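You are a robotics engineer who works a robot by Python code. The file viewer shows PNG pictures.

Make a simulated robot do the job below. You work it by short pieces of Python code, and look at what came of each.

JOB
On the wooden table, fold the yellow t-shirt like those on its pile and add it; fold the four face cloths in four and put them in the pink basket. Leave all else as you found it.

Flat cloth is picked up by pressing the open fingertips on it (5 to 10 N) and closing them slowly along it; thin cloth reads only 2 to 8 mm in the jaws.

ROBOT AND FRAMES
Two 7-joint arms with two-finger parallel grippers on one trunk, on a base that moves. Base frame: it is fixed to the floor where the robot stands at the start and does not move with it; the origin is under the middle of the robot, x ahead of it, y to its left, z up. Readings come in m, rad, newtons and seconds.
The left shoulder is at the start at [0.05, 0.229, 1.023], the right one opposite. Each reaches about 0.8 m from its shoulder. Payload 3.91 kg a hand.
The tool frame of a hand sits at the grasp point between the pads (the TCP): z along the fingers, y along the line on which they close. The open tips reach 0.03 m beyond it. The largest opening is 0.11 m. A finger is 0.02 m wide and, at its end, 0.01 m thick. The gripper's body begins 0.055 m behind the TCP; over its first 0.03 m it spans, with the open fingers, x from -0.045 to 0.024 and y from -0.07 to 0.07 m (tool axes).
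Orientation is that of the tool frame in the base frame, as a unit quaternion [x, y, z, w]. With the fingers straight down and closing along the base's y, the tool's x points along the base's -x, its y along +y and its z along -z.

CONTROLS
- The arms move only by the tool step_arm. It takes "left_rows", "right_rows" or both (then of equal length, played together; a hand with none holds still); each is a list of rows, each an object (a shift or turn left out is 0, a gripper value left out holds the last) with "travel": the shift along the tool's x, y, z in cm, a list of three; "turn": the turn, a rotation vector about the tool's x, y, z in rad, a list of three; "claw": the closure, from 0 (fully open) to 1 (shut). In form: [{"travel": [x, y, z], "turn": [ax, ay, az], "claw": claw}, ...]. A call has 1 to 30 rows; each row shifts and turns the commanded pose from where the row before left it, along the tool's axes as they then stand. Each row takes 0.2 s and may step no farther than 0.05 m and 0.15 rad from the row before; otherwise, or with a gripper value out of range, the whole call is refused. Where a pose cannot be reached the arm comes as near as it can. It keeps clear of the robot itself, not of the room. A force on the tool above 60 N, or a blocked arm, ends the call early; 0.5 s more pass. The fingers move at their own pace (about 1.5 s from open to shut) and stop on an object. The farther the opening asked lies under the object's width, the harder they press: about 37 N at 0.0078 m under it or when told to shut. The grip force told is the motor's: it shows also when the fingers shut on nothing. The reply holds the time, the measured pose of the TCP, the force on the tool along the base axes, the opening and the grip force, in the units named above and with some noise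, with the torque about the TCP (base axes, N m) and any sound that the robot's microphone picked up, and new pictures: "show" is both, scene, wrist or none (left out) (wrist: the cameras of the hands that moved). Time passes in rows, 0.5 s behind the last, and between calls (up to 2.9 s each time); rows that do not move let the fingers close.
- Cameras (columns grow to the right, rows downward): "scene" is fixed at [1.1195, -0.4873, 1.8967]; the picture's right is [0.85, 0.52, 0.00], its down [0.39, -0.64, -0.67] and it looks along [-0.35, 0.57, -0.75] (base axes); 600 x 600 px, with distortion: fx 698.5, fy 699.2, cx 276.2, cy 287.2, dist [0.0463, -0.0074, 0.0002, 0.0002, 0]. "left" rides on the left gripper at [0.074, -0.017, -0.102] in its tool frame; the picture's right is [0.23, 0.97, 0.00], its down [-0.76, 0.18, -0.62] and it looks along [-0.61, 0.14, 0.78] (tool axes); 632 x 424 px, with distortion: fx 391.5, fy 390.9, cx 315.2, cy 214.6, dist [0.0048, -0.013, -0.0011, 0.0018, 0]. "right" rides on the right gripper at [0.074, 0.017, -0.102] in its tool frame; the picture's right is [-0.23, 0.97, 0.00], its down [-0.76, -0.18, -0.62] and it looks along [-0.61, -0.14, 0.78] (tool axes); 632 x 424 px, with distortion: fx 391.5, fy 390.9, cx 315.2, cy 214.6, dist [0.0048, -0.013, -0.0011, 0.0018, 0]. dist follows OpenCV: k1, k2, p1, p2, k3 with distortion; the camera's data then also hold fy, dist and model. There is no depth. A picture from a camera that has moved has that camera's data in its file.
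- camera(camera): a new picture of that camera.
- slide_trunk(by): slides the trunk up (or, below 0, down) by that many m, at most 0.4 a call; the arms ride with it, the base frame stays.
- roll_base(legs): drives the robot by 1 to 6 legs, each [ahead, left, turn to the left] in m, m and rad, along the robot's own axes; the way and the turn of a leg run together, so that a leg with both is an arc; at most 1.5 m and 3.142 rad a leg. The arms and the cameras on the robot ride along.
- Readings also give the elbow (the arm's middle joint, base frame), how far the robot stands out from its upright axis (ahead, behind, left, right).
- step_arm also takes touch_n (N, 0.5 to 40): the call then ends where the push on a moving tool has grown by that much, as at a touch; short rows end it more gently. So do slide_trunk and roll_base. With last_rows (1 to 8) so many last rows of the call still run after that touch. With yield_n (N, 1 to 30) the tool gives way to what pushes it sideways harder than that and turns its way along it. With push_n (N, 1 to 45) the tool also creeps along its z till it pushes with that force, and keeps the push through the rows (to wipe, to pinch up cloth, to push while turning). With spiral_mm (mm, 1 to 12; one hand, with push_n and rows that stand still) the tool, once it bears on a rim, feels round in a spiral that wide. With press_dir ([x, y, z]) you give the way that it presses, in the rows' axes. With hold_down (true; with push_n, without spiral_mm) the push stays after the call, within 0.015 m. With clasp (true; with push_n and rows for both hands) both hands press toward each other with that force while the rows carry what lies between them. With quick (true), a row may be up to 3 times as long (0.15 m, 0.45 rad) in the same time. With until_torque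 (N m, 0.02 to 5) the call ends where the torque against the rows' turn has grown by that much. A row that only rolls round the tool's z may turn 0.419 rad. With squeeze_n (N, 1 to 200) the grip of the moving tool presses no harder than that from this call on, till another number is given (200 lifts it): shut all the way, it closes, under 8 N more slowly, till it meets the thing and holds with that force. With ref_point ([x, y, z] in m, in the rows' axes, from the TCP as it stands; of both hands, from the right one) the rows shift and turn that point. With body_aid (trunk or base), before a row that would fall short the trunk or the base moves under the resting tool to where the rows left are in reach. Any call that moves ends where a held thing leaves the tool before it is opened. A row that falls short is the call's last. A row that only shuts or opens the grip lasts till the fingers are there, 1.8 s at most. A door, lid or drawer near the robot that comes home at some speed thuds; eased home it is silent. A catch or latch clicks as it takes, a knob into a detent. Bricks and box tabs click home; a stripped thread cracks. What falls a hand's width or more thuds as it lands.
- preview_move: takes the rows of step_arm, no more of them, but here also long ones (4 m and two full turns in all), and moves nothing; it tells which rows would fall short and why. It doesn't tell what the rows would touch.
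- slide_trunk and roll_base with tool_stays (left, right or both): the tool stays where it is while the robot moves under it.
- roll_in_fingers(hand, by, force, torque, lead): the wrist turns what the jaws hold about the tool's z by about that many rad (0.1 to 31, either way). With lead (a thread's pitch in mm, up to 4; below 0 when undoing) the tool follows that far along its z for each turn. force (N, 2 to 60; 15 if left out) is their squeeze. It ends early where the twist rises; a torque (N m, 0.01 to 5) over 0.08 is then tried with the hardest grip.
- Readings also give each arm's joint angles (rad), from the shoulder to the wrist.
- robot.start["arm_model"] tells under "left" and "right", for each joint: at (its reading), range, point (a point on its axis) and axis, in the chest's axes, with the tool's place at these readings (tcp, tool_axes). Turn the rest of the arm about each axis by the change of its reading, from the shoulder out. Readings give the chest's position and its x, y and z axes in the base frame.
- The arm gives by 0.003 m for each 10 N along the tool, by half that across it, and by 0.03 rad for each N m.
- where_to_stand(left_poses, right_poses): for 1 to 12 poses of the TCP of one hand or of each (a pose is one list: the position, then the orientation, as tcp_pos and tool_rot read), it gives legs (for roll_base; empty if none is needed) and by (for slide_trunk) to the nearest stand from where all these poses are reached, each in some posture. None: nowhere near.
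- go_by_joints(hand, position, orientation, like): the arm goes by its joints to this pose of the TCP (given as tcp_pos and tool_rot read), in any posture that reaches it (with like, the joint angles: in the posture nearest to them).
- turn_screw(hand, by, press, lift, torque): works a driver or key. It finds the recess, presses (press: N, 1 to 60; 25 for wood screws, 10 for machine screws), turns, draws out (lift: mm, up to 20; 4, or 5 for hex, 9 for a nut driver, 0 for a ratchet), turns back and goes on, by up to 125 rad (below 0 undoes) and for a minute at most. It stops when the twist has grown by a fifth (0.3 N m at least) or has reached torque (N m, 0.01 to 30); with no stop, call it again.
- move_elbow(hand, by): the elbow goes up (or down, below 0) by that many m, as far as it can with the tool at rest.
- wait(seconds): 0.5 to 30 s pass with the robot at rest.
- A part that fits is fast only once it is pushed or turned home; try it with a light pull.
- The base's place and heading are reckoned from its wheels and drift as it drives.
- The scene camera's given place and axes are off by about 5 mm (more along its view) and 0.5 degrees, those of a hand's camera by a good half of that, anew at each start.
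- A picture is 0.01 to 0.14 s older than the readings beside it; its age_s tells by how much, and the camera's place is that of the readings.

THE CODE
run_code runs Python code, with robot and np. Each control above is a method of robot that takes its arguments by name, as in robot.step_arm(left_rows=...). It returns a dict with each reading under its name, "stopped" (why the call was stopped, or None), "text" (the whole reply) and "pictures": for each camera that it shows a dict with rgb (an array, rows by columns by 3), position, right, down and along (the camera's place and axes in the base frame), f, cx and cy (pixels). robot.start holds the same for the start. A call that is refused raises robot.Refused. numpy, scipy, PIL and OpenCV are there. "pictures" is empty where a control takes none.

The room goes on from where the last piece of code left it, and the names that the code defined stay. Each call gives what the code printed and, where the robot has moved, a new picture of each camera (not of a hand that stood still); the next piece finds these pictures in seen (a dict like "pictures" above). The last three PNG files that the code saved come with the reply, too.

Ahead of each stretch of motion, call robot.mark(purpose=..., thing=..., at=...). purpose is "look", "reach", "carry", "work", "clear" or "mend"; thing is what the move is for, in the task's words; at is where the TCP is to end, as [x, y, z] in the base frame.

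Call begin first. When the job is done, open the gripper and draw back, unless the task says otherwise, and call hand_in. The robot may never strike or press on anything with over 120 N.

Request:
begin()

```text
The code runs in /workdir/runs/start0.
time_s: 0.0
left_tcp_pos: [0.351, 0.2189, 1.0076]
left_tool_rot: [0.004, 1.0, 0.002, 0.003]
left_wrist_force: [0.0, 0.0, 0.0]
left_torque: [0.0, 0.0, 0.0]
left_finger_gap: 0.1101
left_grasp_force: 0.1
left_joint angles: [-0.497, 2.283, 0.911, 2.063, 2.229, -1.504, 0.946]
left_elbow: [0.163, 0.4529, 1.2049]
right_tcp_pos: [0.4027, -0.1002, 0.9709]
right_tool_rot: [-0.003, 1.0, 0.004, 0.0]
right_wrist_force: [0.0, 0.0, 0.0]
right_torque: [0.0, 0.0, 0.0]
right_finger_gap: 0.1101
right_grasp_force: 0.0
right_joint angles: [1.918, 0.579, -1.538, 1.847, -1.225, 1.695, -1.85]
right_elbow: [0.3041, -0.3819, 1.1151]
trunk travel left (down, up): [-0.243, 0.26]
robot x, y, heading: [0.0017, 0.0008, 0.001]
stands out: [0.45, 0.3, 0.53, 0.44]
chest position: [0.0001, 0.0001, 1.0225]
chest axes: [[1.0, 0.0, 0.0], [0.0, 1.0, 0.0], [0.0, 0.0, 1.0]]
at 0 s; pictures: scene, right, left
```

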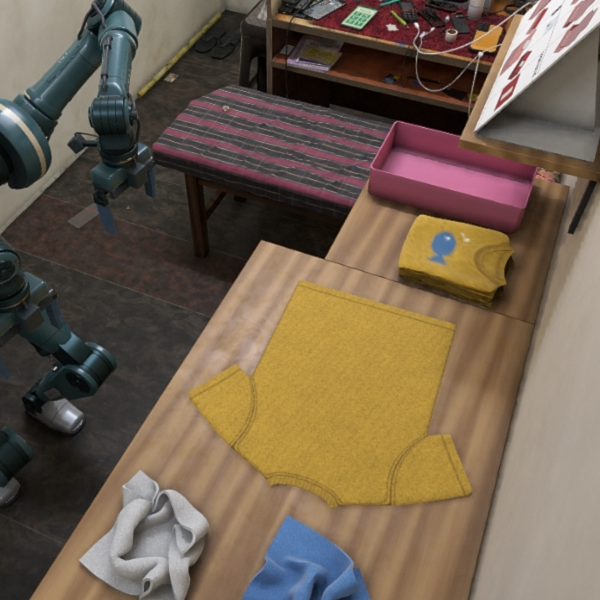

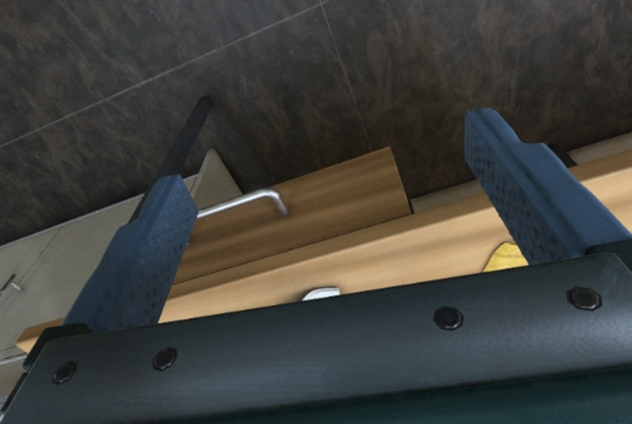

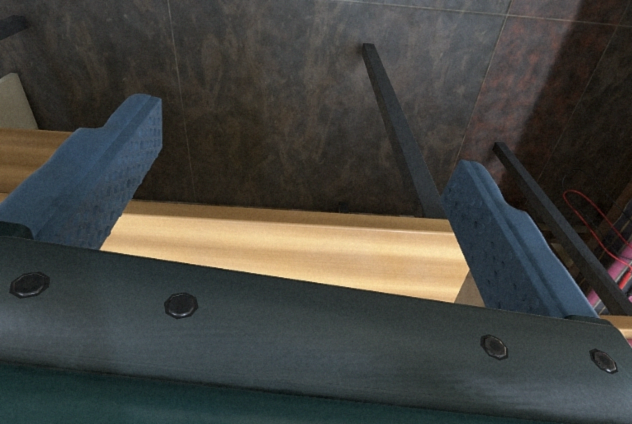

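```python
import json, cv2
from PIL import Image
s=robot.start
print(s.keys())
for k,v in s.items():
    if k not in('pictures','text'): print(k, v)
for n,p in s['pictures'].items():
    print(n,{k:(v if k!='rgb' else v.shape) for k,v in p.items()})
im=s['pictures']['scene']['rgb']
Image.fromarray(im).resize((1500,1500),Image.LANCZOS).save('scene_big.png')
Image.fromarray(im[100:330,340:580]).resize((1200,1150),Image.LANCZOS).save('pile.png')
```

```text
dict_keys(['stopped', 'text', 'time_s', 'left_tcp_pos', 'left_tool_rot', 'left_wrist_force', 'left_torque', 'left_finger_gap', 'left_grasp_force', 'left_joint angles', 'left_elbow', 'right_tcp_pos', 'right_tool_rot', 'right_wrist_force', 'right_torque', 'right_finger_gap', 'right_grasp_force', 'right_joint angles', 'right_elbow', 'trunk travel left (down, up)', 'robot x, y, heading', 'stands out', 'chest position', 'chest axes', 'pictures', 'arm_model'])
stopped None
time_s 0.0
left_tcp_pos [0.351, 0.2189, 1.0076]
left_tool_rot [0.004, 1.0, 0.002, 0.003]
left_wrist_force [0.0, 0.0, 0.0]
left_torque [0.0, 0.0, 0.0]
left_finger_gap 0.1101
left_grasp_force 0.1
left_joint angles [-0.497, 2.283, 0.911, 2.063, 2.229, -1.504, 0.946]
left_elbow [0.163, 0.4529, 1.2049]
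right_tcp_pos [0.4027, -0.1002, 0.9709]
right_tool_rot [-0.003, 1.0, 0.004, 0.0]
right_wrist_force [0.0, 0.0, 0.0]
right_torque [0.0, 0.0, 0.0]
right_finger_gap 0.1101
right_grasp_force 0.0
right_joint angles [1.918, 0.579, -1.538, 1.847, -1.225, 1.695, -1.85]
right_elbow [0.3041, -0.3819, 1.1151]
trunk travel left (down, up) [-0.243, 0.26]
robot x, y, heading [0.0017, 0.0008, 0.001]
stands out [0.45, 0.3, 0.53, 0.44]
chest position [0.0001, 0.0001, 1.0225]
chest axes [[1.0, 0.0, 0.0], [0.0, 1.0, 0.0], [0.0, 0.0, 1.0]]
arm_model {'left': {'at': [-0.49812, 2.28237, 0.91071, 2.06385, 2.22966, -1.50395, 0.94527], 'range': [[-1.15192, 2.96706], [-0.40143, 2.56563], [-2.56563, 2.56563], [0.03491, 2.51327], [-2.86234, 2.86234], [-2.00713, 2.00713], [-3.00197, 3.00197]], 'point': [[0.05, 0.1646, 0.0], [0.05, 0.229, 0.0], [0.079, 0.2994, 0.0533], [0.1632, 0.4535, 0.1825], [0.2321, 0.3839, 0.1884], [0.3501, 0.2181, 0.1748], [0.3504, 0.2183, 0.1198]], 'axis': [[0.0, -1.0, 0.0], [0.8785, 0.0, -0.4777], [-0.312, -0.7574, -0.5737], [0.472, 0.4004, -0.7854], [-0.5787, 0.8128, 0.0666], [-0.8149, -0.5796, -0.0058], [-0.0048, -0.0032, 1.0]], 'slides': [False, False, False, False, False, False, False], 'tcp': [0.351, 0.2187, -0.0152], 'tool_axes': [[-1.0, 0.0073, -0.0048], [0.0073, 1.0, 0.0032], [0.0048, 0.0032, -1.0]]}, 'right': {'at': [1.91742, 0.57945, -1.53781, 1.84743, -1.22592, 1.69489, -1.85057], 'range': [[-1.15192, 2.96706], [-0.40143, 2.56563], [-2.56563, 2.56563], [0.03491, 2.51327], [-2.86234, 2.86234], [-2.00713, 2.00713], [-3.00197, 3.00197]], 'point': [[0.05, -0.1646, 0.0], [0.05, -0.229, 0.0], [0.1232, -0.2799, 0.0264], [0.304, -0.382, 0.0924], [0.3478, -0.2964, 0.1117], [0.4028, -0.1018, 0.1384], [0.4028, -0.1014, 0.0834]], 'axis': [[0.0, -1.0, 0.0], [0.3397, 0.0, -0.9405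], [0.787, -0.5476, 0.2842], [-0.3565, -0.0276, 0.9339], [0.2695, 0.954, 0.1311], [-0.9624, 0.2715, 0.0027], [-0.0006, 0.0078, -1.0]], 'slides': [False, False, False, False, False, False, False], 'tcp': [0.4027, -0.1003, -0.0516], 'tool_axes': [[-1.0, -0.0047, 0.0005], [-0.0047, 1.0, 0.0078], [-0.0006, 0.0078, -1.0]]}}
scene {'position': array([ 1.1195, -0.4873,  1.8967]), 'right': array([0.8528, 0.5222, 0.    ]), 'down': array([ 0.3895, -0.6361, -0.6661]), 'along': array([-0.3478,  0.5681, -0.7459]), 'f': 698.5, 'cx': 276.2, 'cy': 287.2, 'fy': 699.2, 'dist': array([ 0.0463, -0.0074,  0.0002,  0.0002,  0.    ]), 'model': 'radial', 'age_s': 0.084, 'rgb': (600, 600, 3)}
right {'position': array([ 0.3273, -0.0839,  1.0726]), 'right': array([0.2221, 0.975 , 0.0084]), 'down': array([ 0.7635, -0.1793,  0.6205]), 'along': array([ 0.6065, -0.1314, -0.7842]), 'f': 391.5, 'cx': 315.2, 'cy': 214.6, 'fy': 390.9, 'dist': array([ 0.0048, -0.013 , -0.0011,  0.0018,  0.    ]), 'model': 'radial', 'age_s': 0.099, 'rgb': (424, 632, 3)}
left {'position': array([0.2762, 0.2017, 1.1097]), 'right': array([-0.2206,  0.9754,  0.0034]), 'down': array([0.7604, 0.1698, 0.6269]), 'along': array([ 0.6109,  0.141 , -0.7791]), 'f': 391.5, 'cx': 315.2, 'cy': 214.6, 'fy': 390.9, 'dist': array([ 0.0048, -0.013 , -0.0011,  0.0018,  0.    ]), 'model': 'radial', 'age_s': 0.095, 'rgb': (424, 632, 3)}
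at 0 s; pictures: scene_big.png, pile.png
```

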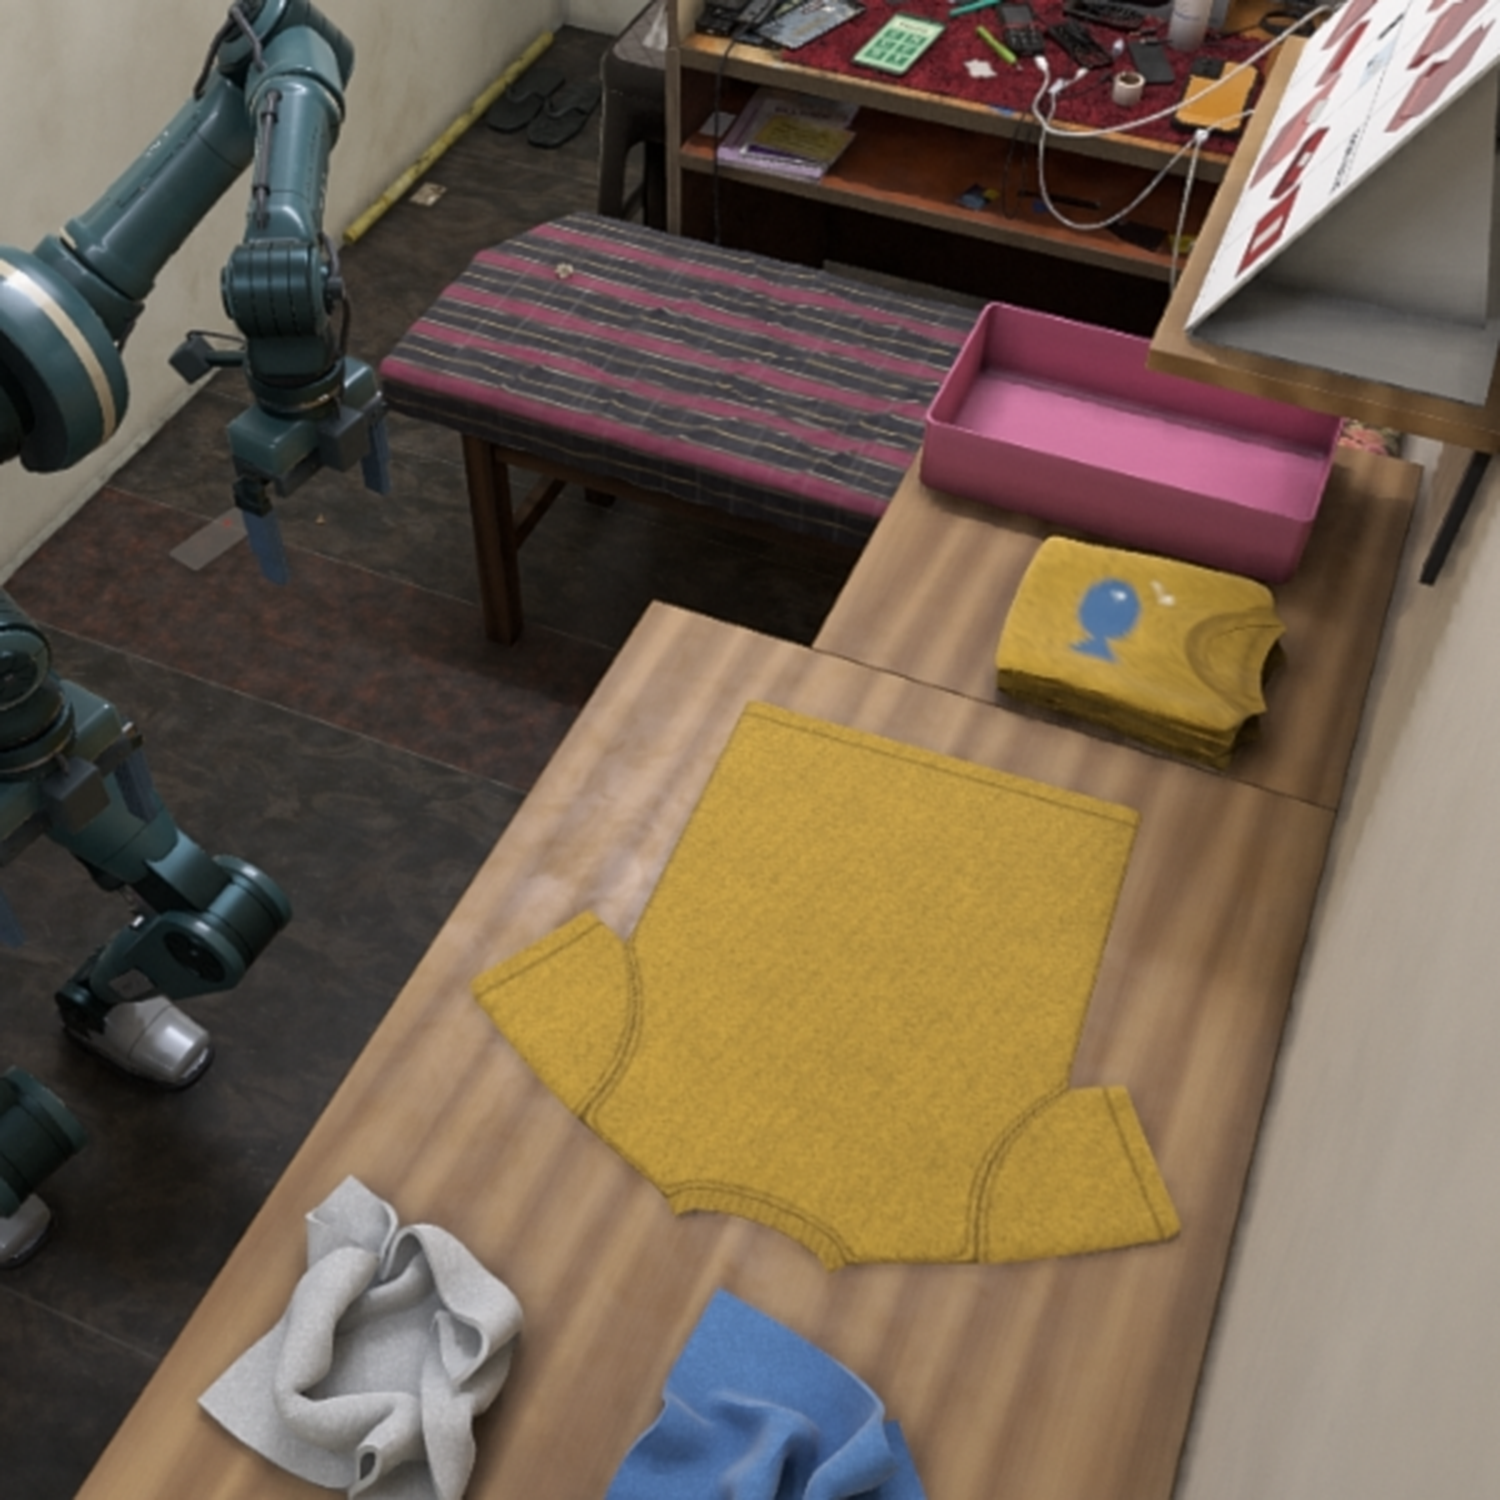

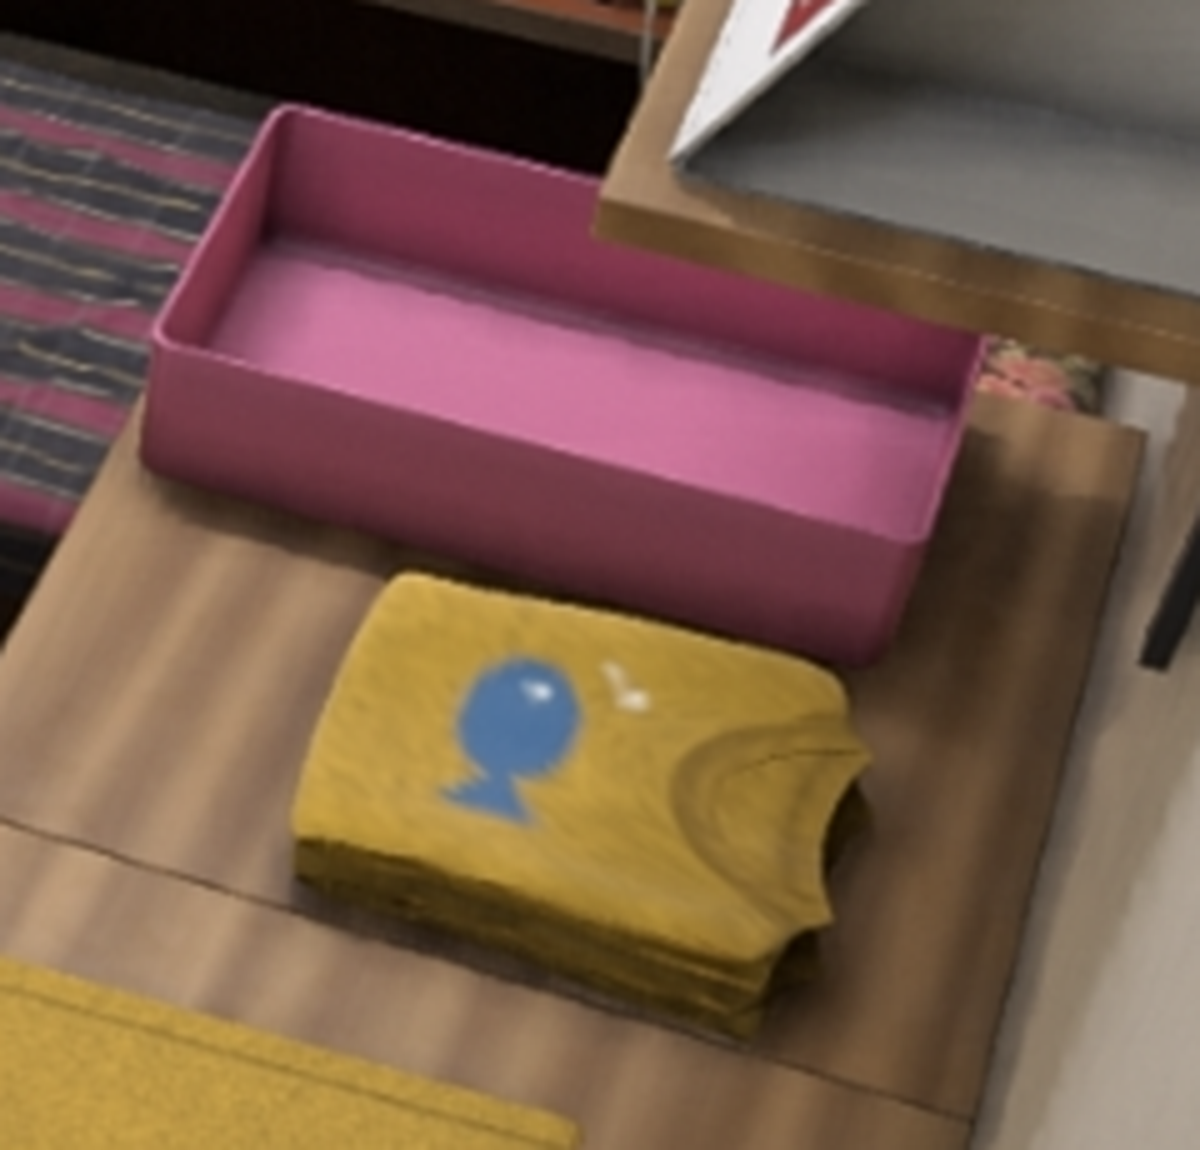

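```python
from scipy.spatial.transform import Rotation as R
def camK(p): return np.array([[p['f'],0,p['cx']],[0,p['fy'],p['cy']],[0,0,1.]])
def camR(p): return np.stack([p['right'],p['down'],p['along']],1)
def ray(p,uv):
    uv=np.array(uv,float).reshape(-1,1,2)
    n=cv2.undistortPoints(uv,camK(p),np.array(p['dist'])).reshape(-1,2)
    d=np.c_[n,np.ones(len(n))]@camR(p).T
    return d/np.linalg.norm(d,axis=1,keepdims=True)
def onz(p,uv,z):
    d=ray(p,uv); o=np.array(p['position'])
    t=(z-o[2])/d[:,2]
    return o+d*t[:,None]
def proj(p,X):
    X=np.array(X,float).reshape(-1,3)
    c=(X-np.array(p['position']))@camR(p)
    uv,_=cv2.projectPoints(c,np.zeros(3),np.zeros(3),camK(p),np.array(p['dist']))
    return uv.reshape(-1,2)
def tri(ps,uvs):
    A=np.zeros((3,3));b=np.zeros(3)
    for p,uv in zip(ps,uvs):
        d=ray(p,uv)[0];M=np.eye(3)-np.outer(d,d);A+=M;b+=M@np.array(p['position'])
    X=np.linalg.solve(A,b)
    return X,[np.round(proj(p,X)[0]-uv,1) for p,uv in zip(ps,uvs)]
def ortho(p,z,x0,x1,y0,y1,res=0.001,grid=True,name=None):
    # top-down view: up = +x, left = +y
    xs=np.arange(x1,x0,-res);ys=np.arange(y1,y0,-res)
    X,Y=np.meshgrid(xs,ys,indexing='ij')
    P=np.stack([X,Y,np.full_like(X,z)],-1).reshape(-1,3)
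    c=(P-np.array(p['position']))@camR(p)
    xn=c[:,0]/c[:,2];yn=c[:,1]/c[:,2]
    k1,k2,p1,p2,k3=p['dist'];r2=xn*xn+yn*yn
    f=1+k1*r2+k2*r2*r2
    u=p['f']*(xn*f+2*p1*xn*yn+p2*(r2+2*xn*xn))+p['cx'];v=p['fy']*(yn*f+p1*(r2+2*yn*yn)+2*p2*xn*yn)+p['cy']
    bad=(c[:,2]<=0.01)|(r2>1.8);u[bad]=-10;v[bad]=-10
    img=cv2.remap(p['rgb'],u.reshape(X.shape).astype(np.float32),v.reshape(X.shape).astype(np.float32),cv2.INTER_CUBIC)
    if grid:
        ov=img.copy()
        for gx in np.arange(np.ceil(x0/0.05)*0.05,x1,0.05):
            r=int(round((x1-gx)/res));cv2.line(ov,(0,r),(img.shape[1],r),(255,255,255),1)
        for gy in np.arange(np.ceil(y0/0.05)*0.05,y1,0.05):
            cc=int(round((y1-gy)/res));cv2.line(ov,(cc,0),(cc,img.shape[0]),(255,255,255),1)
        img=cv2.addWeighted(ov,0.3,img,0.7,0)
        for gx in np.arange(np.ceil(x0/0.05)*0.05,x1,0.05):
            r=int(round((x1-gx)/res));cv2.putText(img,'%.2f'%gx,(2,r-2),0,0.42,(0,255,0),1)
        for gy in np.arange(np.ceil(y0/0.05)*0.05,y1,0.05):
            cc=int(round((y1-gy)/res));cv2.putText(img,'%.2f'%gy,(cc-16,12),0,0.42,(0,255,0),1)
    if name: Image.fromarray(img).save(name)
    return img
def crop(p,x0,y0,x1,y1,sc,name):
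    im=p['rgb'][y0:y1,x0:x1]
    Image.fromarray(im).resize((int((x1-x0)*sc),int((y1-y0)*sc)),Image.LANCZOS).save(name)
P0=s['pictures']
crop(P0['scene'],460,0,600,180,7,'card.png')
crop(P0['left'],0,0,632,424,2,'l.png')
crop(P0['right'],0,0,632,424,2,'r.png')
for z in [0.7,0.72,0.74,0.76,0.78,0.8,0.82]:
    print(z, onz(P0['scene'],[[262,240],[30,600],[190,395]],z).round(3).tolist(), onz(P0['left'],[[200,213],[440,232]],z).round(3).tolist(), onz(P0['right'],[[200,290],[450,225],[484,271]],z).round(3).tolist())
```

```text
0.7 [[0.451, 0.538, 0.7], [0.576, -0.365, 0.7], [0.565, 0.085, 0.7]] [[0.628, 0.125, 0.7], [0.59, 0.452, 0.7]] [[0.712, -0.337, 0.7], [0.67, 0.013, 0.7], [0.765, 0.057, 0.7]]
0.72 [[0.462, 0.521, 0.72], [0.585, -0.367, 0.72], [0.575, 0.076, 0.72]] [[0.611, 0.128, 0.72], [0.575, 0.44, 0.72]] [[0.691, -0.324, 0.72], [0.652, 0.008, 0.72], [0.742, 0.05, 0.72]]
0.74 [[0.474, 0.504, 0.74], [0.594, -0.369, 0.74], [0.584, 0.066, 0.74]] [[0.594, 0.132, 0.74], [0.559, 0.428, 0.74]] [[0.671, -0.31, 0.74], [0.633, 0.003, 0.74], [0.718, 0.042, 0.74]]
0.76 [[0.485, 0.486, 0.76], [0.603, -0.372, 0.76], [0.593, 0.056, 0.76]] [[0.577, 0.136, 0.76], [0.544, 0.416, 0.76]] [[0.65, -0.297, 0.76], [0.615, -0.003, 0.76], [0.695, 0.035, 0.76]]
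0.78 [[0.496, 0.469, 0.78], [0.612, -0.374, 0.78], [0.602, 0.047, 0.78]] [[0.56, 0.14, 0.78], [0.529, 0.403, 0.78]] [[0.629, -0.283, 0.78], [0.596, -0.008, 0.78], [0.671, 0.027, 0.78]]
0.8 [[0.507, 0.452, 0.8], [0.621, -0.376, 0.8], [0.612, 0.037, 0.8]] [[0.542, 0.144, 0.8], [0.513, 0.391, 0.8]] [[0.609, -0.269, 0.8], [0.578, -0.013, 0.8], [0.648, 0.019, 0.8]]
0.82 [[0.518, 0.435, 0.82], [0.63, -0.378, 0.82], [0.621, 0.028, 0.82]] [[0.525, 0.147, 0.82], [0.498, 0.379, 0.82]] [[0.588, -0.256, 0.82], [0.56, -0.018, 0.82], [0.624, 0.012, 0.82]]
at 0 s; pictures: card.png, l.png, r.png
```

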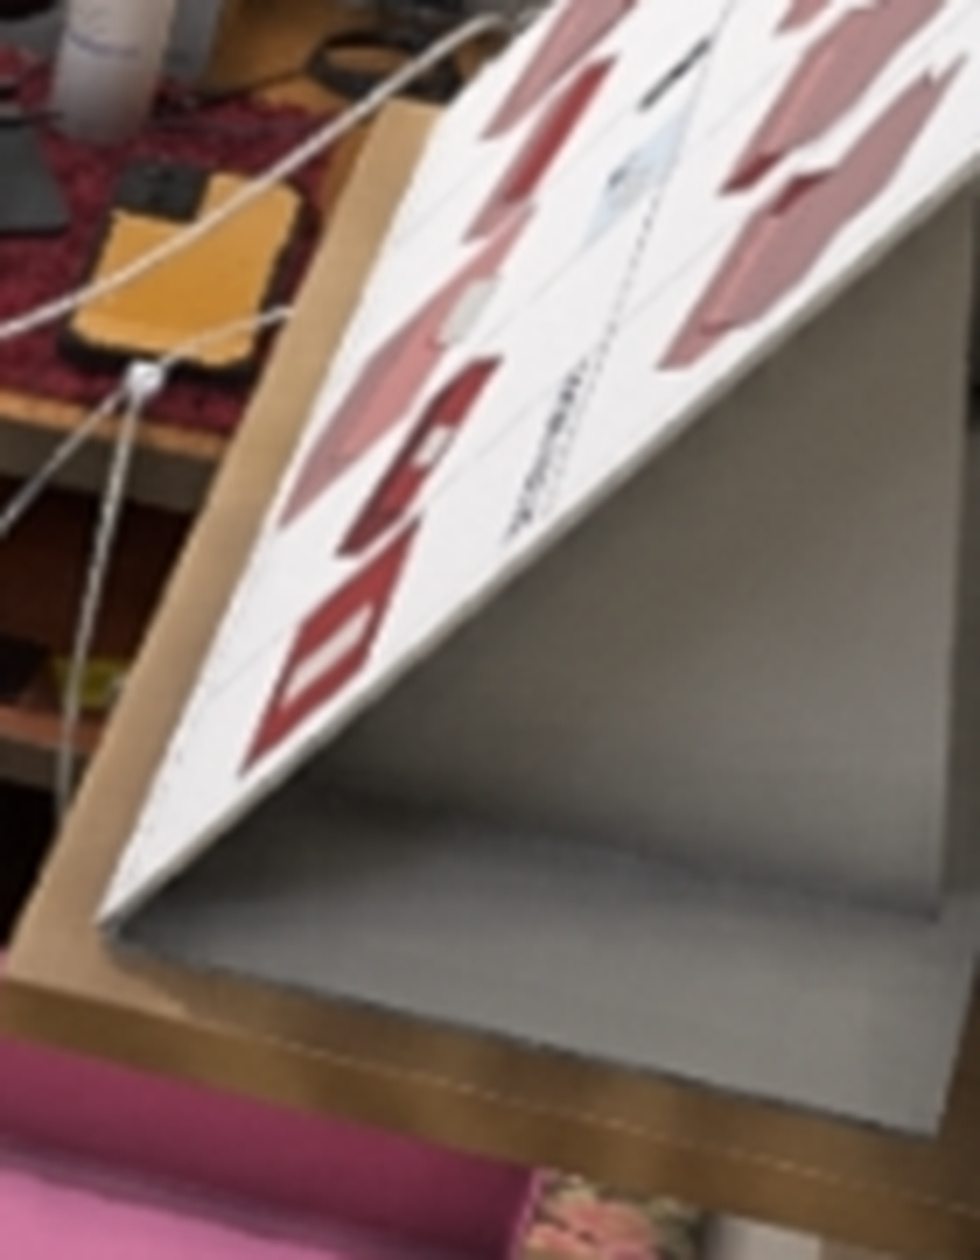

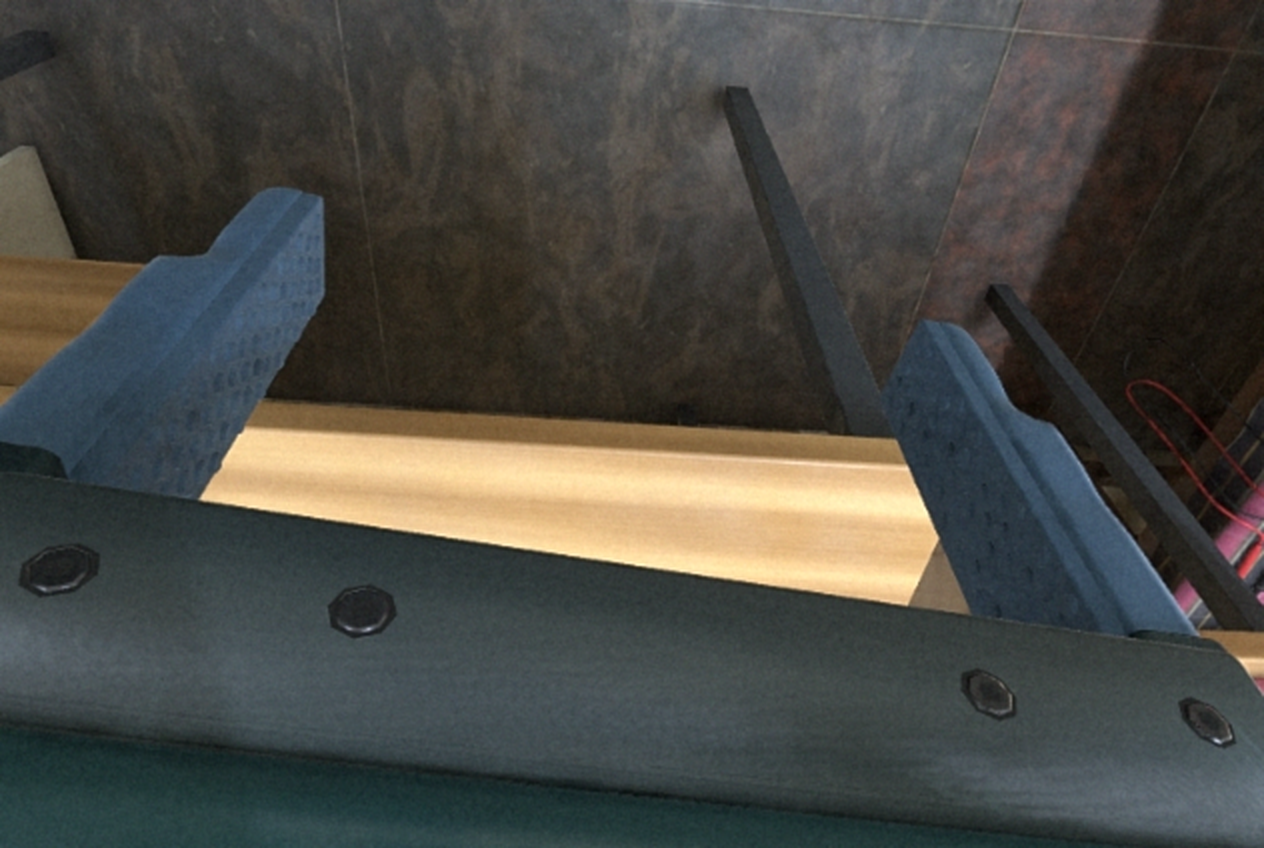

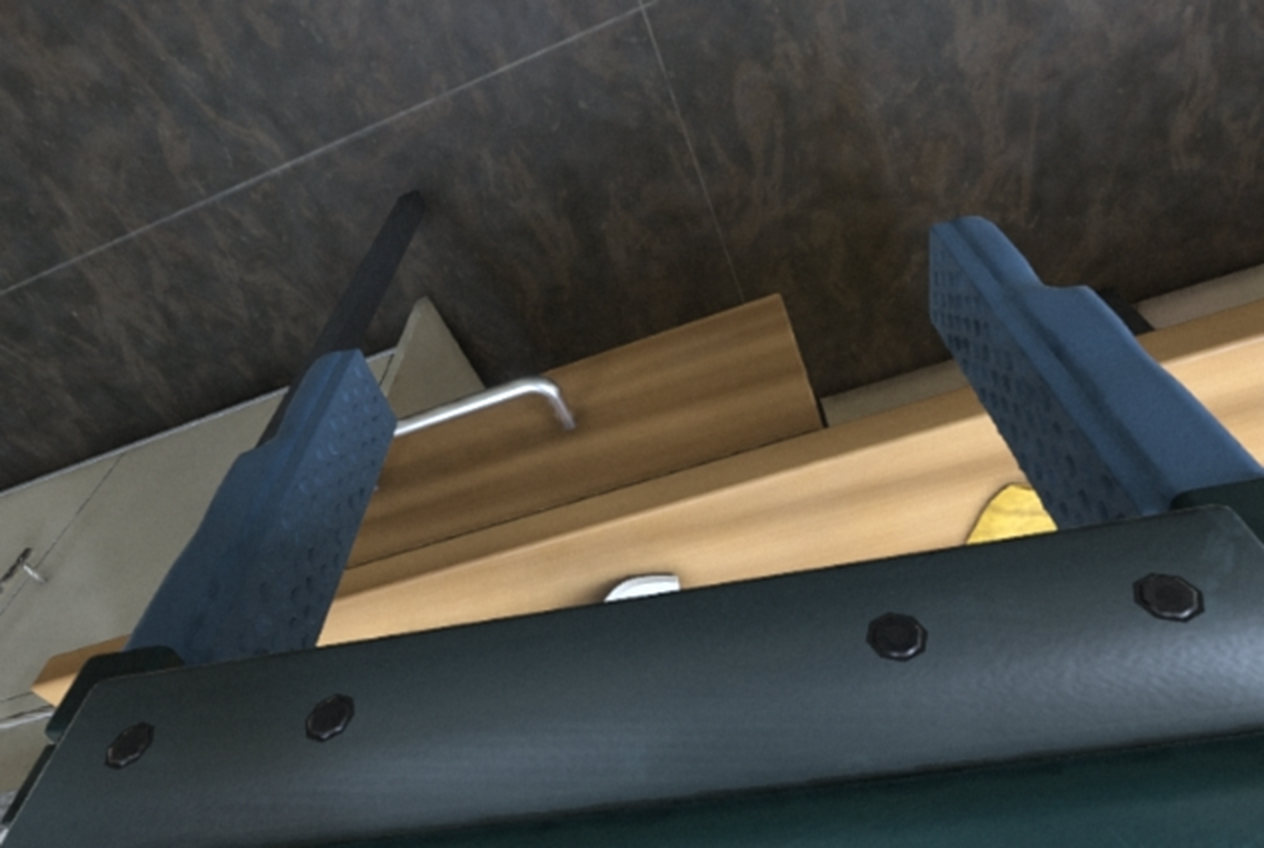

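```python
print(tri([P0['scene'],P0['right']],[(189,395.5),(504,242)]))
print(tri([P0['scene'],P0['right']],[(80,561),(338,288)]))
print(tri([P0['scene'],P0['right']],[(80,561),(310,291)]))
for z in [0.78,0.8,0.82]:
    print(z, onz(P0['scene'],[[262,240],[30,600]],z).round(3).tolist(), onz(P0['left'],[[122,214],[452,232]],z).round(3).tolist(), onz(P0['right'],[[170,298],[490,208],[16,345]],z).round(3).tolist())
ortho(P0['scene'],0.81,0.4,1.3,-0.5,0.95,name='top.png');
```

```text
(array([0.6107051 , 0.0358185 , 0.80023592]), [array([ 0.2, -0.2]), array([-0.4, -0.1])])
(array([ 0.64720709, -0.21015365,  0.77159291]), [array([ 39.8, -37.7]), array([-70.6,  -3.4])])
(array([ 0.6489786 , -0.22687695,  0.77049387]), [array([ 34.1, -28.2]), array([-55.9,  -3.8])])
0.78 [[0.496, 0.469, 0.78], [0.612, -0.374, 0.78]] [[0.58, 0.058, 0.78], [0.526, 0.417, 0.78]] [[0.634, -0.322, 0.78], [0.584, 0.029, 0.78], [0.675, -0.558, 0.78]]
0.8 [[0.507, 0.452, 0.8], [0.621, -0.376, 0.8]] [[0.561, 0.066, 0.8], [0.511, 0.403, 0.8]] [[0.613, -0.306, 0.8], [0.566, 0.021, 0.8], [0.652, -0.526, 0.8]]
0.82 [[0.518, 0.435, 0.82], [0.63, -0.378, 0.82]] [[0.543, 0.075, 0.82], [0.496, 0.39, 0.82]] [[0.592, -0.289, 0.82], [0.549, 0.014, 0.82], [0.628, -0.493, 0.82]]
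at 0 s; pictures: top.png
```

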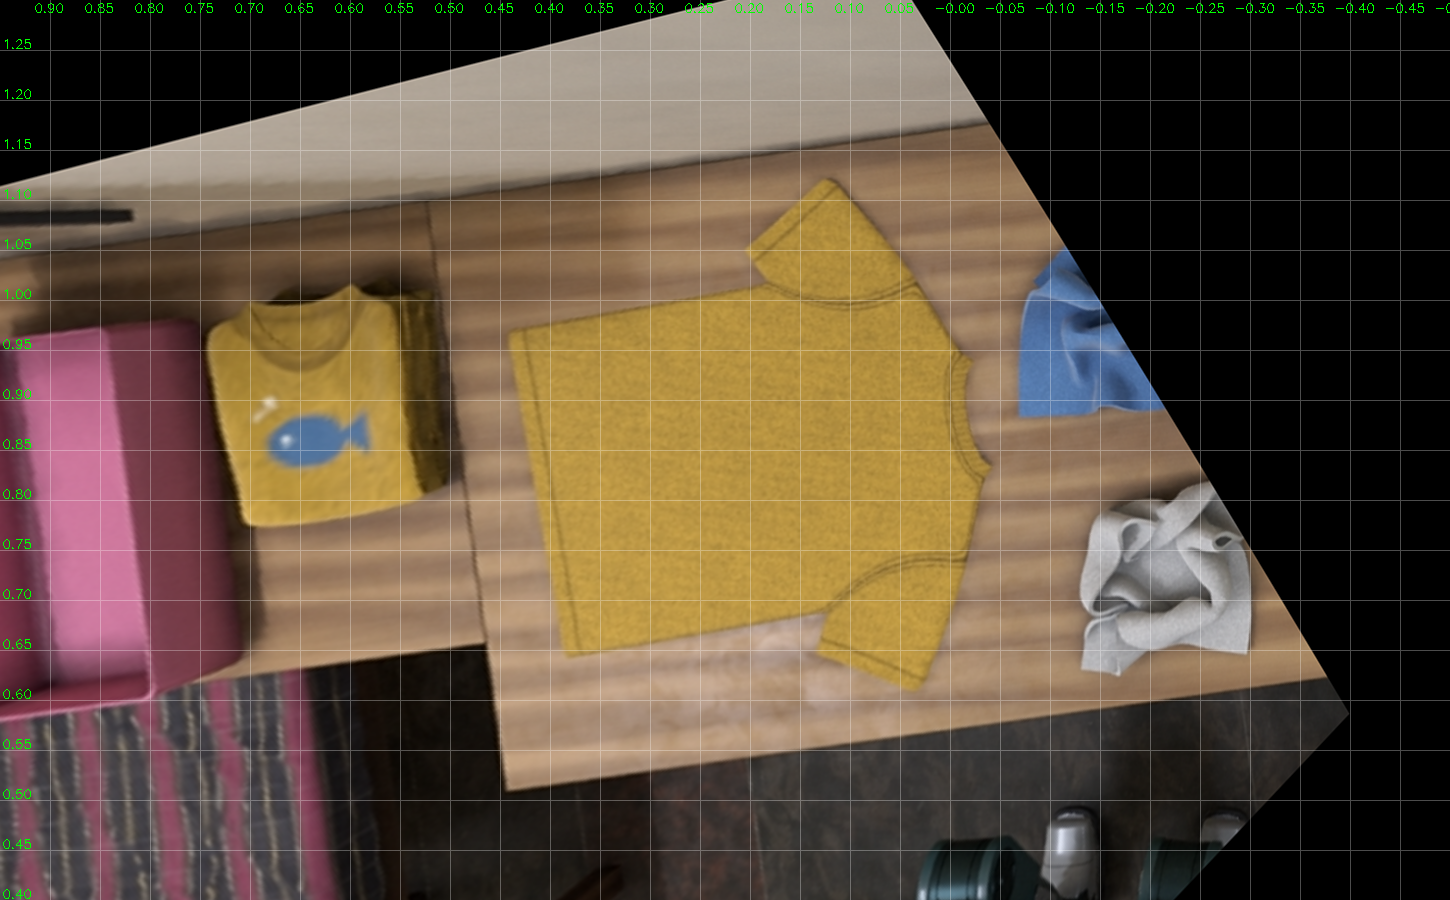

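```python
sc=P0['scene']
ZT=0.80
A=onz(sc,[[262,240],[30,600]],ZT); e=A[0]-A[1]; TH=np.arctan2(-e[0],e[1]); print('heading',TH,np.degrees(TH))
U=np.array([np.cos(TH),np.sin(TH),0]);V=np.array([-np.sin(TH),np.cos(TH),0]);O=A[0].copy();O[2]=0
def W(u,v,z): return O+U*u+V*v+np.array([0,0,z])
def T(X):
    X=np.array(X,float);d=X-O
    return np.stack([d@U,d@V,X[...,2]],-1)
print('robot',T([0,0,0]))
print('wall',T(onz(sc,[[534,324],[470,598],[568,186]],ZT)).round(3))
def onu(p,uv,u):
    d=ray(p,uv);o=np.array(p['position']);t=(u-(o-O)@U)/(d@U);return o+d*t[:,None]
print('bracket',T(onu(sc,[[571,232],[593,181]],0.605)).round(3))
for z in [1.0,1.05,1.1,1.15,1.2]: print(z,'shelf',T(onz(sc,[[461,138],[515,15],[598,163]],z)).round(3).tolist())
print('foot',T(onz(sc,[[83,420],[45,405],[17,490]],0.04)).round(3), onz(sc,[[83,420],[45,405],[17,490]],0.04).round(3))
for z in [.3,.4,.5]: print('knee',z,onz(sc,[[115,362],[32,450]],z).round(3).tolist())
print('drawer',[T(onz(P0['right'],[[390,147],[411,212],[285,212]],z)).round(3).tolist() for z in (0.6,0.65,0.7,0.75)])
print('legs',T(onz(P0['right'],[[207,97],[213,149]],0)).round(3),T(onz(P0['left'],[[369,44],[499,143]],0)).round(3))
print('table right end',T(onz(P0['right'],[[16,345]],ZT)).round(3))
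print('basket',T(onz(sc,[[368,192],[514,232]],ZT)).round(3))
for z in [.87,.88,.89,.9]:print(z,T(onz(sc,[[371,167],[525,208],[396,120]],z)).round(3).tolist())
print('pile bottom',T(onz(sc,[[399,275],[490,307]],ZT)).round(3))
for z in [.83,.84,.85,.86]:print(z,T(onz(sc,[[399,267],[492,293],[420,214],[509,235],[514,251],[506,284]],z)).round(3).tolist())
print('shirt',T(onz(sc,[[299,280],[456,324],[254,375],[237,364],[189,395.5],[233,447],[271,486],[334,508],[391,505],[473,494],[450,434],[428,435]],ZT)).round(3))
```

```text
heading 0.13695084178736427 7.8467052351798445
robot [-0.56405345 -0.37865803  0.        ]
wall [[ 0.597 -0.001  0.8  ]
 [ 0.6   -0.571  0.8  ]
 [ 0.596  0.46   0.8  ]]
bracket [[0.605 0.117 0.953]
 [0.605 0.124 1.074]]
1.0 shelf [[0.346, 0.263, 1.0], [0.346, 0.833, 1.0], [0.618, 0.288, 1.0]]
1.05 shelf [[0.353, 0.192, 1.05], [0.353, 0.73, 1.05], [0.61, 0.215, 1.05]]
1.1 shelf [[0.361, 0.12, 1.1], [0.36, 0.627, 1.1], [0.603, 0.143, 1.1]]
1.15 shelf [[0.368, 0.049, 1.15], [0.368, 0.524, 1.15], [0.595, 0.07, 1.15]]
1.2 shelf [[0.375, -0.022, 1.2], [0.375, 0.421, 1.2], [0.587, -0.003, 1.2]]
foot [[-0.507 -0.224  0.04 ]
 [-0.644 -0.226  0.04 ]
 [-0.547 -0.486  0.04 ]] [[ 0.036  0.161  0.04 ]
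 [-0.1    0.14   0.04 ]
 [ 0.031 -0.104  0.04 ]]
knee 0.3 [[0.137, 0.256, 0.3], [0.137, -0.061, 0.3]]
knee 0.4 [[0.199, 0.209, 0.4], [0.198, -0.088, 0.4]]
knee 0.5 [[0.26, 0.163, 0.5], [0.26, -0.115, 0.5]]
drawer [[[0.027, -0.499, 0.6], [0.148, -0.496, 0.6], [0.079, -0.676, 0.6]], [[-0.002, -0.5, 0.65], [0.106, -0.497, 0.65], [0.044, -0.658, 0.65]], [[-0.032, -0.501, 0.7], [0.064, -0.498, 0.7], [0.009, -0.64, 0.7]], [[-0.061, -0.501, 0.75], [0.021, -0.499, 0.75], [-0.026, -0.622, 0.75]]]
legs [[ 0.041 -0.933  0.   ]
 [ 0.192 -1.     0.   ]] [[ 0.027 -0.043  0.   ]
 [ 0.288  0.419  0.   ]]
table right end [[ 0.01  -0.988  0.8  ]]
basket [[0.165 0.25  0.8  ]
 [0.51  0.25  0.8  ]]
0.87 [[0.163, 0.257, 0.87], [0.515, 0.255, 0.87], [0.161, 0.457, 0.87]]
0.88 [[0.166, 0.244, 0.88], [0.514, 0.242, 0.88], [0.164, 0.443, 0.88]]
0.89 [[0.169, 0.232, 0.89], [0.514, 0.23, 0.89], [0.167, 0.428, 0.89]]
0.9 [[0.172, 0.219, 0.9], [0.513, 0.217, 0.9], [0.17, 0.414, 0.9]]
pile bottom [[0.312 0.02  0.8  ]
 [0.508 0.009 0.8  ]]
0.83 [[0.31, 0.014, 0.83], [0.503, 0.019, 0.83], [0.305, 0.191, 0.83], [0.501, 0.202, 0.83], [0.52, 0.157, 0.83], [0.524, 0.055, 0.83]]
0.84 [[0.311, 0.004, 0.84], [0.503, 0.009, 0.84], [0.306, 0.179, 0.84], [0.5, 0.19, 0.84], [0.52, 0.146, 0.84], [0.523, 0.045, 0.84]]
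0.85 [[0.313, -0.005, 0.85], [0.502, -0.0, 0.85], [0.308, 0.168, 0.85], [0.5, 0.179, 0.85], [0.519, 0.135, 0.85], [0.523, 0.035, 0.85]]
0.86 [[0.315, -0.015, 0.86], [0.502, -0.01, 0.86], [0.31, 0.157, 0.86], [0.5, 0.168, 0.86], [0.519, 0.124, 0.86], [0.522, 0.025, 0.86]]
shirt [[ 0.122 -0.079  0.8  ]
 [ 0.456 -0.063  0.8  ]
 [ 0.137 -0.338  0.8  ]
 [ 0.096 -0.328  0.8  ]
 [ 0.046 -0.427  0.8  ]
 [ 0.166 -0.489  0.8  ]
 [ 0.257 -0.529  0.8  ]
 [ 0.366 -0.522  0.8  ]
 [ 0.45  -0.48   0.8  ]
 [ 0.568 -0.406  0.8  ]
 [ 0.506 -0.312  0.8  ]
 [ 0.471 -0.33   0.8  ]]
at 0 s; pictures: none, as the robot has not moved
```

```python
def Rt(yaw=0,tilt=0,tdir=0):
    # table-frame tool orientation: yaw=0 -> camera toward robot, closing along v. tilt: fingers lean toward direction tdir (deg, 0=+u)
    R0=R.from_matrix(np.array([[-1,0,0],[0,1,0],[0,0,-1.]]).T)
    a=np.radians(tdir); ax=np.array([np.sin(a),-np.cos(a),0])
    return R.from_euler('z',TH)*R.from_rotvec(ax*np.radians(tilt))*R.from_euler('z',np.radians(yaw))*R0
print(Rt(0,30,0).apply([0,0,1]))
def pose(u,v,z,r): return list(W(u,v,z))+list(r.as_quat())
for u in [0.3,0.4,0.45,0.5,0.55,0.6]:
    r=robot.where_to_stand(left_poses=[pose(u,-0.08,0.83,Rt())],right_poses=[pose(u,-0.42,0.83,Rt())])
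    print(u,r['text'])
```

```text
[ 0.49531844  0.06826157 -0.8660254 ]
0.3 legs: [[0.375, 0.075, 0.0]]
by: 0.0
0.4 legs: [[0.375, 0.075, 0.0], [0.0, 0.0, 0.262]]
by: -0.1
0.45 legs: None
by: None
0.5 legs: None
by: None
0.55 legs: None
by: None
0.6 legs: None
by: None
at 0 s; pictures: scene
```

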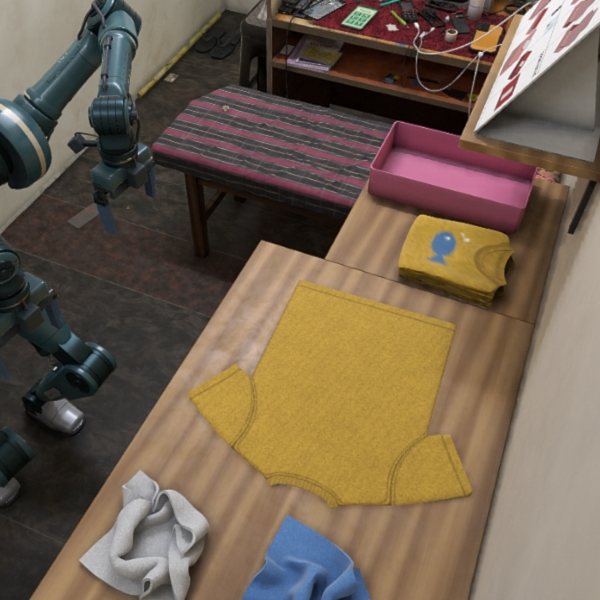

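```python
from scipy.optimize import least_squares
AM=robot.start['arm_model']
def rot(ax,a):
    x,y,z=ax;K=np.array([[0,-z,y],[z,0,-x],[-y,x,0]]);return np.eye(3)+np.sin(a)*K+(1-np.cos(a))*K@K
_M={}
for h in AM:
    m=AM[h];_M[h]=dict(at=np.array(m['at']),rg=np.array(m['range']),pt=np.array(m['point']),ax=np.array(m['axis'])/np.linalg.norm(m['axis'],axis=1,keepdims=True),tcp=np.array(m['tcp']),Rt=R.from_matrix(np.array(m['tool_axes']).T).as_matrix())
def fk(h,q):
    m=_M[h];Rm=np.eye(3);t=np.zeros(3);pts=[];axs=[]
    for i in range(7):
        pts.append(Rm@m['pt'][i]+t);axs.append(Rm@m['ax'][i])
        Ri=rot(m['ax'][i],q[i]-m['at'][i]);t=t+Rm@(m['pt'][i]-Ri@m['pt'][i]);Rm=Rm@Ri
    return Rm@m['tcp']+t,Rm@m['Rt'],np.array(pts),np.array(axs)
def ik(h,p,Rm,q0,it=60,margin=0.03):
    m=_M[h];q=np.array(q0,float)
    for k in range(it):
        pp,RR,pts,axs=fk(h,q)
        e=np.r_[p-pp,0.3*R.from_matrix(Rm@RR.T).as_rotvec()]
        if np.linalg.norm(e)<3e-4:break
        J=np.r_[np.cross(axs,pp-pts).T,0.3*axs.T]
        dq=J.T@np.linalg.solve(J@J.T+1e-4*np.eye(6),e)
        lo=m['rg'][:,0]+margin;hi=m['rg'][:,1]-margin
        act=((q<=lo+1e-6)&(dq<0))|((q>=hi-1e-6)&(dq>0))
        if act.any():
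            J[:,act]=0;dq=J.T@np.linalg.solve(J@J.T+1e-4*np.eye(6),e)
        n=np.abs(dq).max()
        if n>0.3:dq*=0.3/n
        q=np.clip(q+dq,lo,hi)
    return q,np.linalg.norm(e)
for h in ['left','right']:
    p,Rm,pts,axs=fk(h,robot.start[h+'_joint angles']);print(h,p,pts.round(3))
    print(np.linalg.norm(pts[3]-pts[1]),np.linalg.norm(pts[5]-pts[3]),np.linalg.norm(p-pts[5]))
def base_after(legs,st=(0.0017,0.0008,0.001)):
    x,y,t=st
    for a,l,d in legs:
        x+=a*np.cos(t)-l*np.sin(t);y+=a*np.sin(t)+l*np.cos(t);t+=d
    return T([x,y,0])[:2].round(3),round(np.degrees(t-TH),1)
for tilt in [0,30,45]:
  for u in [0.42,0.46,0.5,0.54,0.58]:
    r=robot.where_to_stand(left_poses=[pose(u,-0.08,0.825,Rt(0,tilt))],right_poses=[pose(u,-0.42,0.825,Rt(0,tilt))])
    print(tilt,u,r['legs'],r['by'],base_after(r['legs']) if r['legs'] else None)
```

```text
left [ 0.35133552  0.21869259 -0.01464222] [[0.05  0.165 0.   ]
 [0.05  0.229 0.   ]
 [0.079 0.299 0.053]
 [0.163 0.453 0.183]
 [0.232 0.384 0.189]
 [0.35  0.218 0.175]
 [0.35  0.218 0.12 ]]
0.310677871391589 0.30067267870352843 0.19000307892242518
right [ 0.40261577 -0.10017592 -0.05142873] [[ 0.05  -0.165  0.   ]
 [ 0.05  -0.229  0.   ]
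 [ 0.123 -0.28   0.026]
 [ 0.304 -0.382  0.093]
 [ 0.348 -0.296  0.112]
 [ 0.403 -0.102  0.139]
 [ 0.403 -0.101  0.084]]
0.3105845460529907 0.3006484295578884 0.1900059472783434
0 0.42 None None None
0 0.46 None None None
0 0.5 None None None
0 0.54 None None None
0 0.58 None None None
30 0.42 [[0.375, 0.075, 0.0], [0.0, 0.0, 0.262]] -0.1 (array([-0.181, -0.355]), np.float64(7.2))
30 0.46 [[0.375, 0.075, 0.0]] 0.0 (array([-0.181, -0.355]), np.float64(-7.8))
30 0.5 [[0.375, 0.075, 0.0], [0.0, 0.0, 0.262]] -0.1 (array([-0.181, -0.355]), np.float64(7.2))
30 0.54 None None None
30 0.58 None None None
45 0.42 [[0.375, 0.075, 0.0]] 0.0 (array([-0.181, -0.355]), np.float64(-7.8))
45 0.46 [[0.375, 0.075, 0.0], [0.0, 0.0, 0.262]] -0.1 (array([-0.181, -0.355]), np.float64(7.2))
45 0.5 [[0.375, 0.075, 0.0], [0.0, 0.0, 0.262]] -0.1 (array([-0.181, -0.355]), np.float64(7.2))
45 0.54 [[0.375, 0.075, 0.0], [0.0, 0.0, 0.262]] -0.1 (array([-0.181, -0.355]), np.float64(7.2))
45 0.58 None None None
at 0 s; pictures: scene
```

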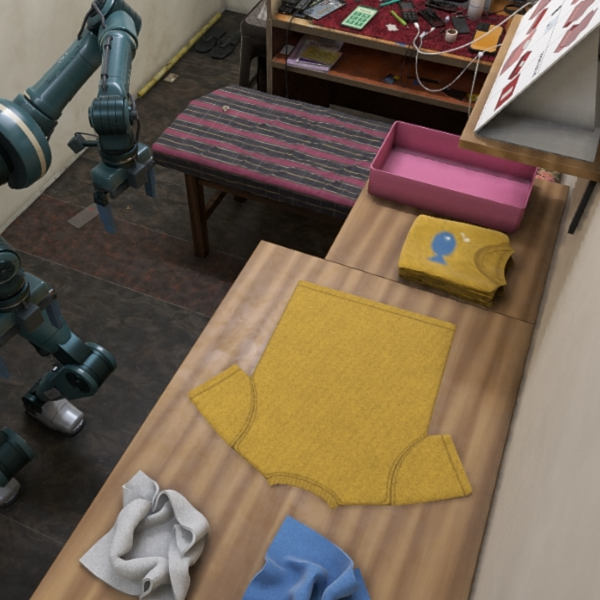

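```python
from scipy.interpolate import PchipInterpolator, CubicSpline
from scipy.spatial.transform import Slerp
ST=dict(robot.start)
def upd(r):
    for k,v in r.items():
        if k not in('pictures',): ST[k]=v
    return r
def cur(h): return np.array(ST[h+'_tcp_pos'],float),R.from_quat(ST[h+'_tool_rot'])
def torows(h,seq,start=None):
    p,r=start or cur(h);rows=[]
    for it in seq:
        p2,r2=np.array(it[0],float),it[1]
        d={'travel':(r.inv().apply(p2-p)*100).round(4).tolist(),'turn':(r.inv()*r2).as_rotvec().round(5).tolist()}
        if len(it)>2 and it[2] is not None:d['claw']=float(np.clip(it[2],0,1))
        rows.append(d);p,r=p2,r2
    return rows
def tip(u,v,z,r):
    # TCP for which the middle of the finger ends is at (u,v,z)
    return W(u,v,z)-r.apply([0,0,0.03])
def virt(seq,bu,bv,bh=0,dz=0):
    # poses as they'd be relative to a robot standing at (bu,bv,heading TH+bh), trunk dz, put in the present robot's frame
    x,y,t=ST['robot x, y, heading'];Bn=W(bu,bv,0);Rr=R.from_euler('z',t-(TH+np.radians(bh)))
    cz=ST['chest position'][2]-1.0225
    return [(Rr.apply(np.array(s[0])-Bn)+np.array([x,y,cz-dz]),Rr*s[1]) for s in seq]
def prev(L=None,Rr=None):
    kw={}
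    if L is not None:kw['left_rows']=torows('left',L)
    if Rr is not None:kw['right_rows']=torows('right',Rr)
    return robot.preview_move(**kw)['text']
def P(u,v,z,yaw=0,tilt=0,tdir=0,c=None):
    r=Rt(yaw,tilt,tdir);return (tip(u,v,z,r),r,c)
for dz in [0,0.06,0.12]:
  for yaw in [0]:
    L=[P(0.135,-0.09,0.9,yaw),P(0.135,-0.09,0.8,yaw),P(0.2,-0.09,0.87,yaw),P(0.27,-0.09,0.81,yaw),P(0.3,-0.09,0.87,0,10),P(0.445,-0.075,0.8,0,20),P(0.38,-0.08,0.87,0,25),P(0.31,-0.08,0.81,0,30)]
    Rr=[P(0.065,-0.42,0.9,yaw),P(0.065,-0.42,0.8,yaw),P(0.2,-0.42,0.95,yaw),P(0.37,-0.41,0.81,yaw),P(0.4,-0.41,0.88,0,20),P(0.55,-0.405,0.8,0,36),P(0.39,-0.41,0.95,0,30),P(0.24,-0.42,0.81,0,30)]
    print(dz,prev(virt(L,-0.185,-0.3,0,dz),virt(Rr,-0.185,-0.3,0,dz)))
```

```text
0 left hand would fall short: row 6, 7 (row 6: joint 1, 2 at its end (1 is at the shoulder); short by 0.03 m and 0.035 rad; another posture of the arm reaches the last pose; with body_aid the robot looks for a place from which the rows are in reach)
0.06 left hand would fall short: row 6, 7 (row 6: joint 1, 2 at its end (1 is at the shoulder); short by 0.066 m and 0.07 rad; another posture of the arm reaches the last pose; with body_aid the robot looks for a place from which the rows are in reach)
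0.12 left hand would fall short: row 4, 6, 7 (row 4: joint 1, 2 at its end (1 is at the shoulder); short by 0.015 m and 0.0 rad; another posture of the arm reaches the last pose; with body_aid the robot looks for a place from which the rows are in reach)
at 0 s; pictures: scene
```

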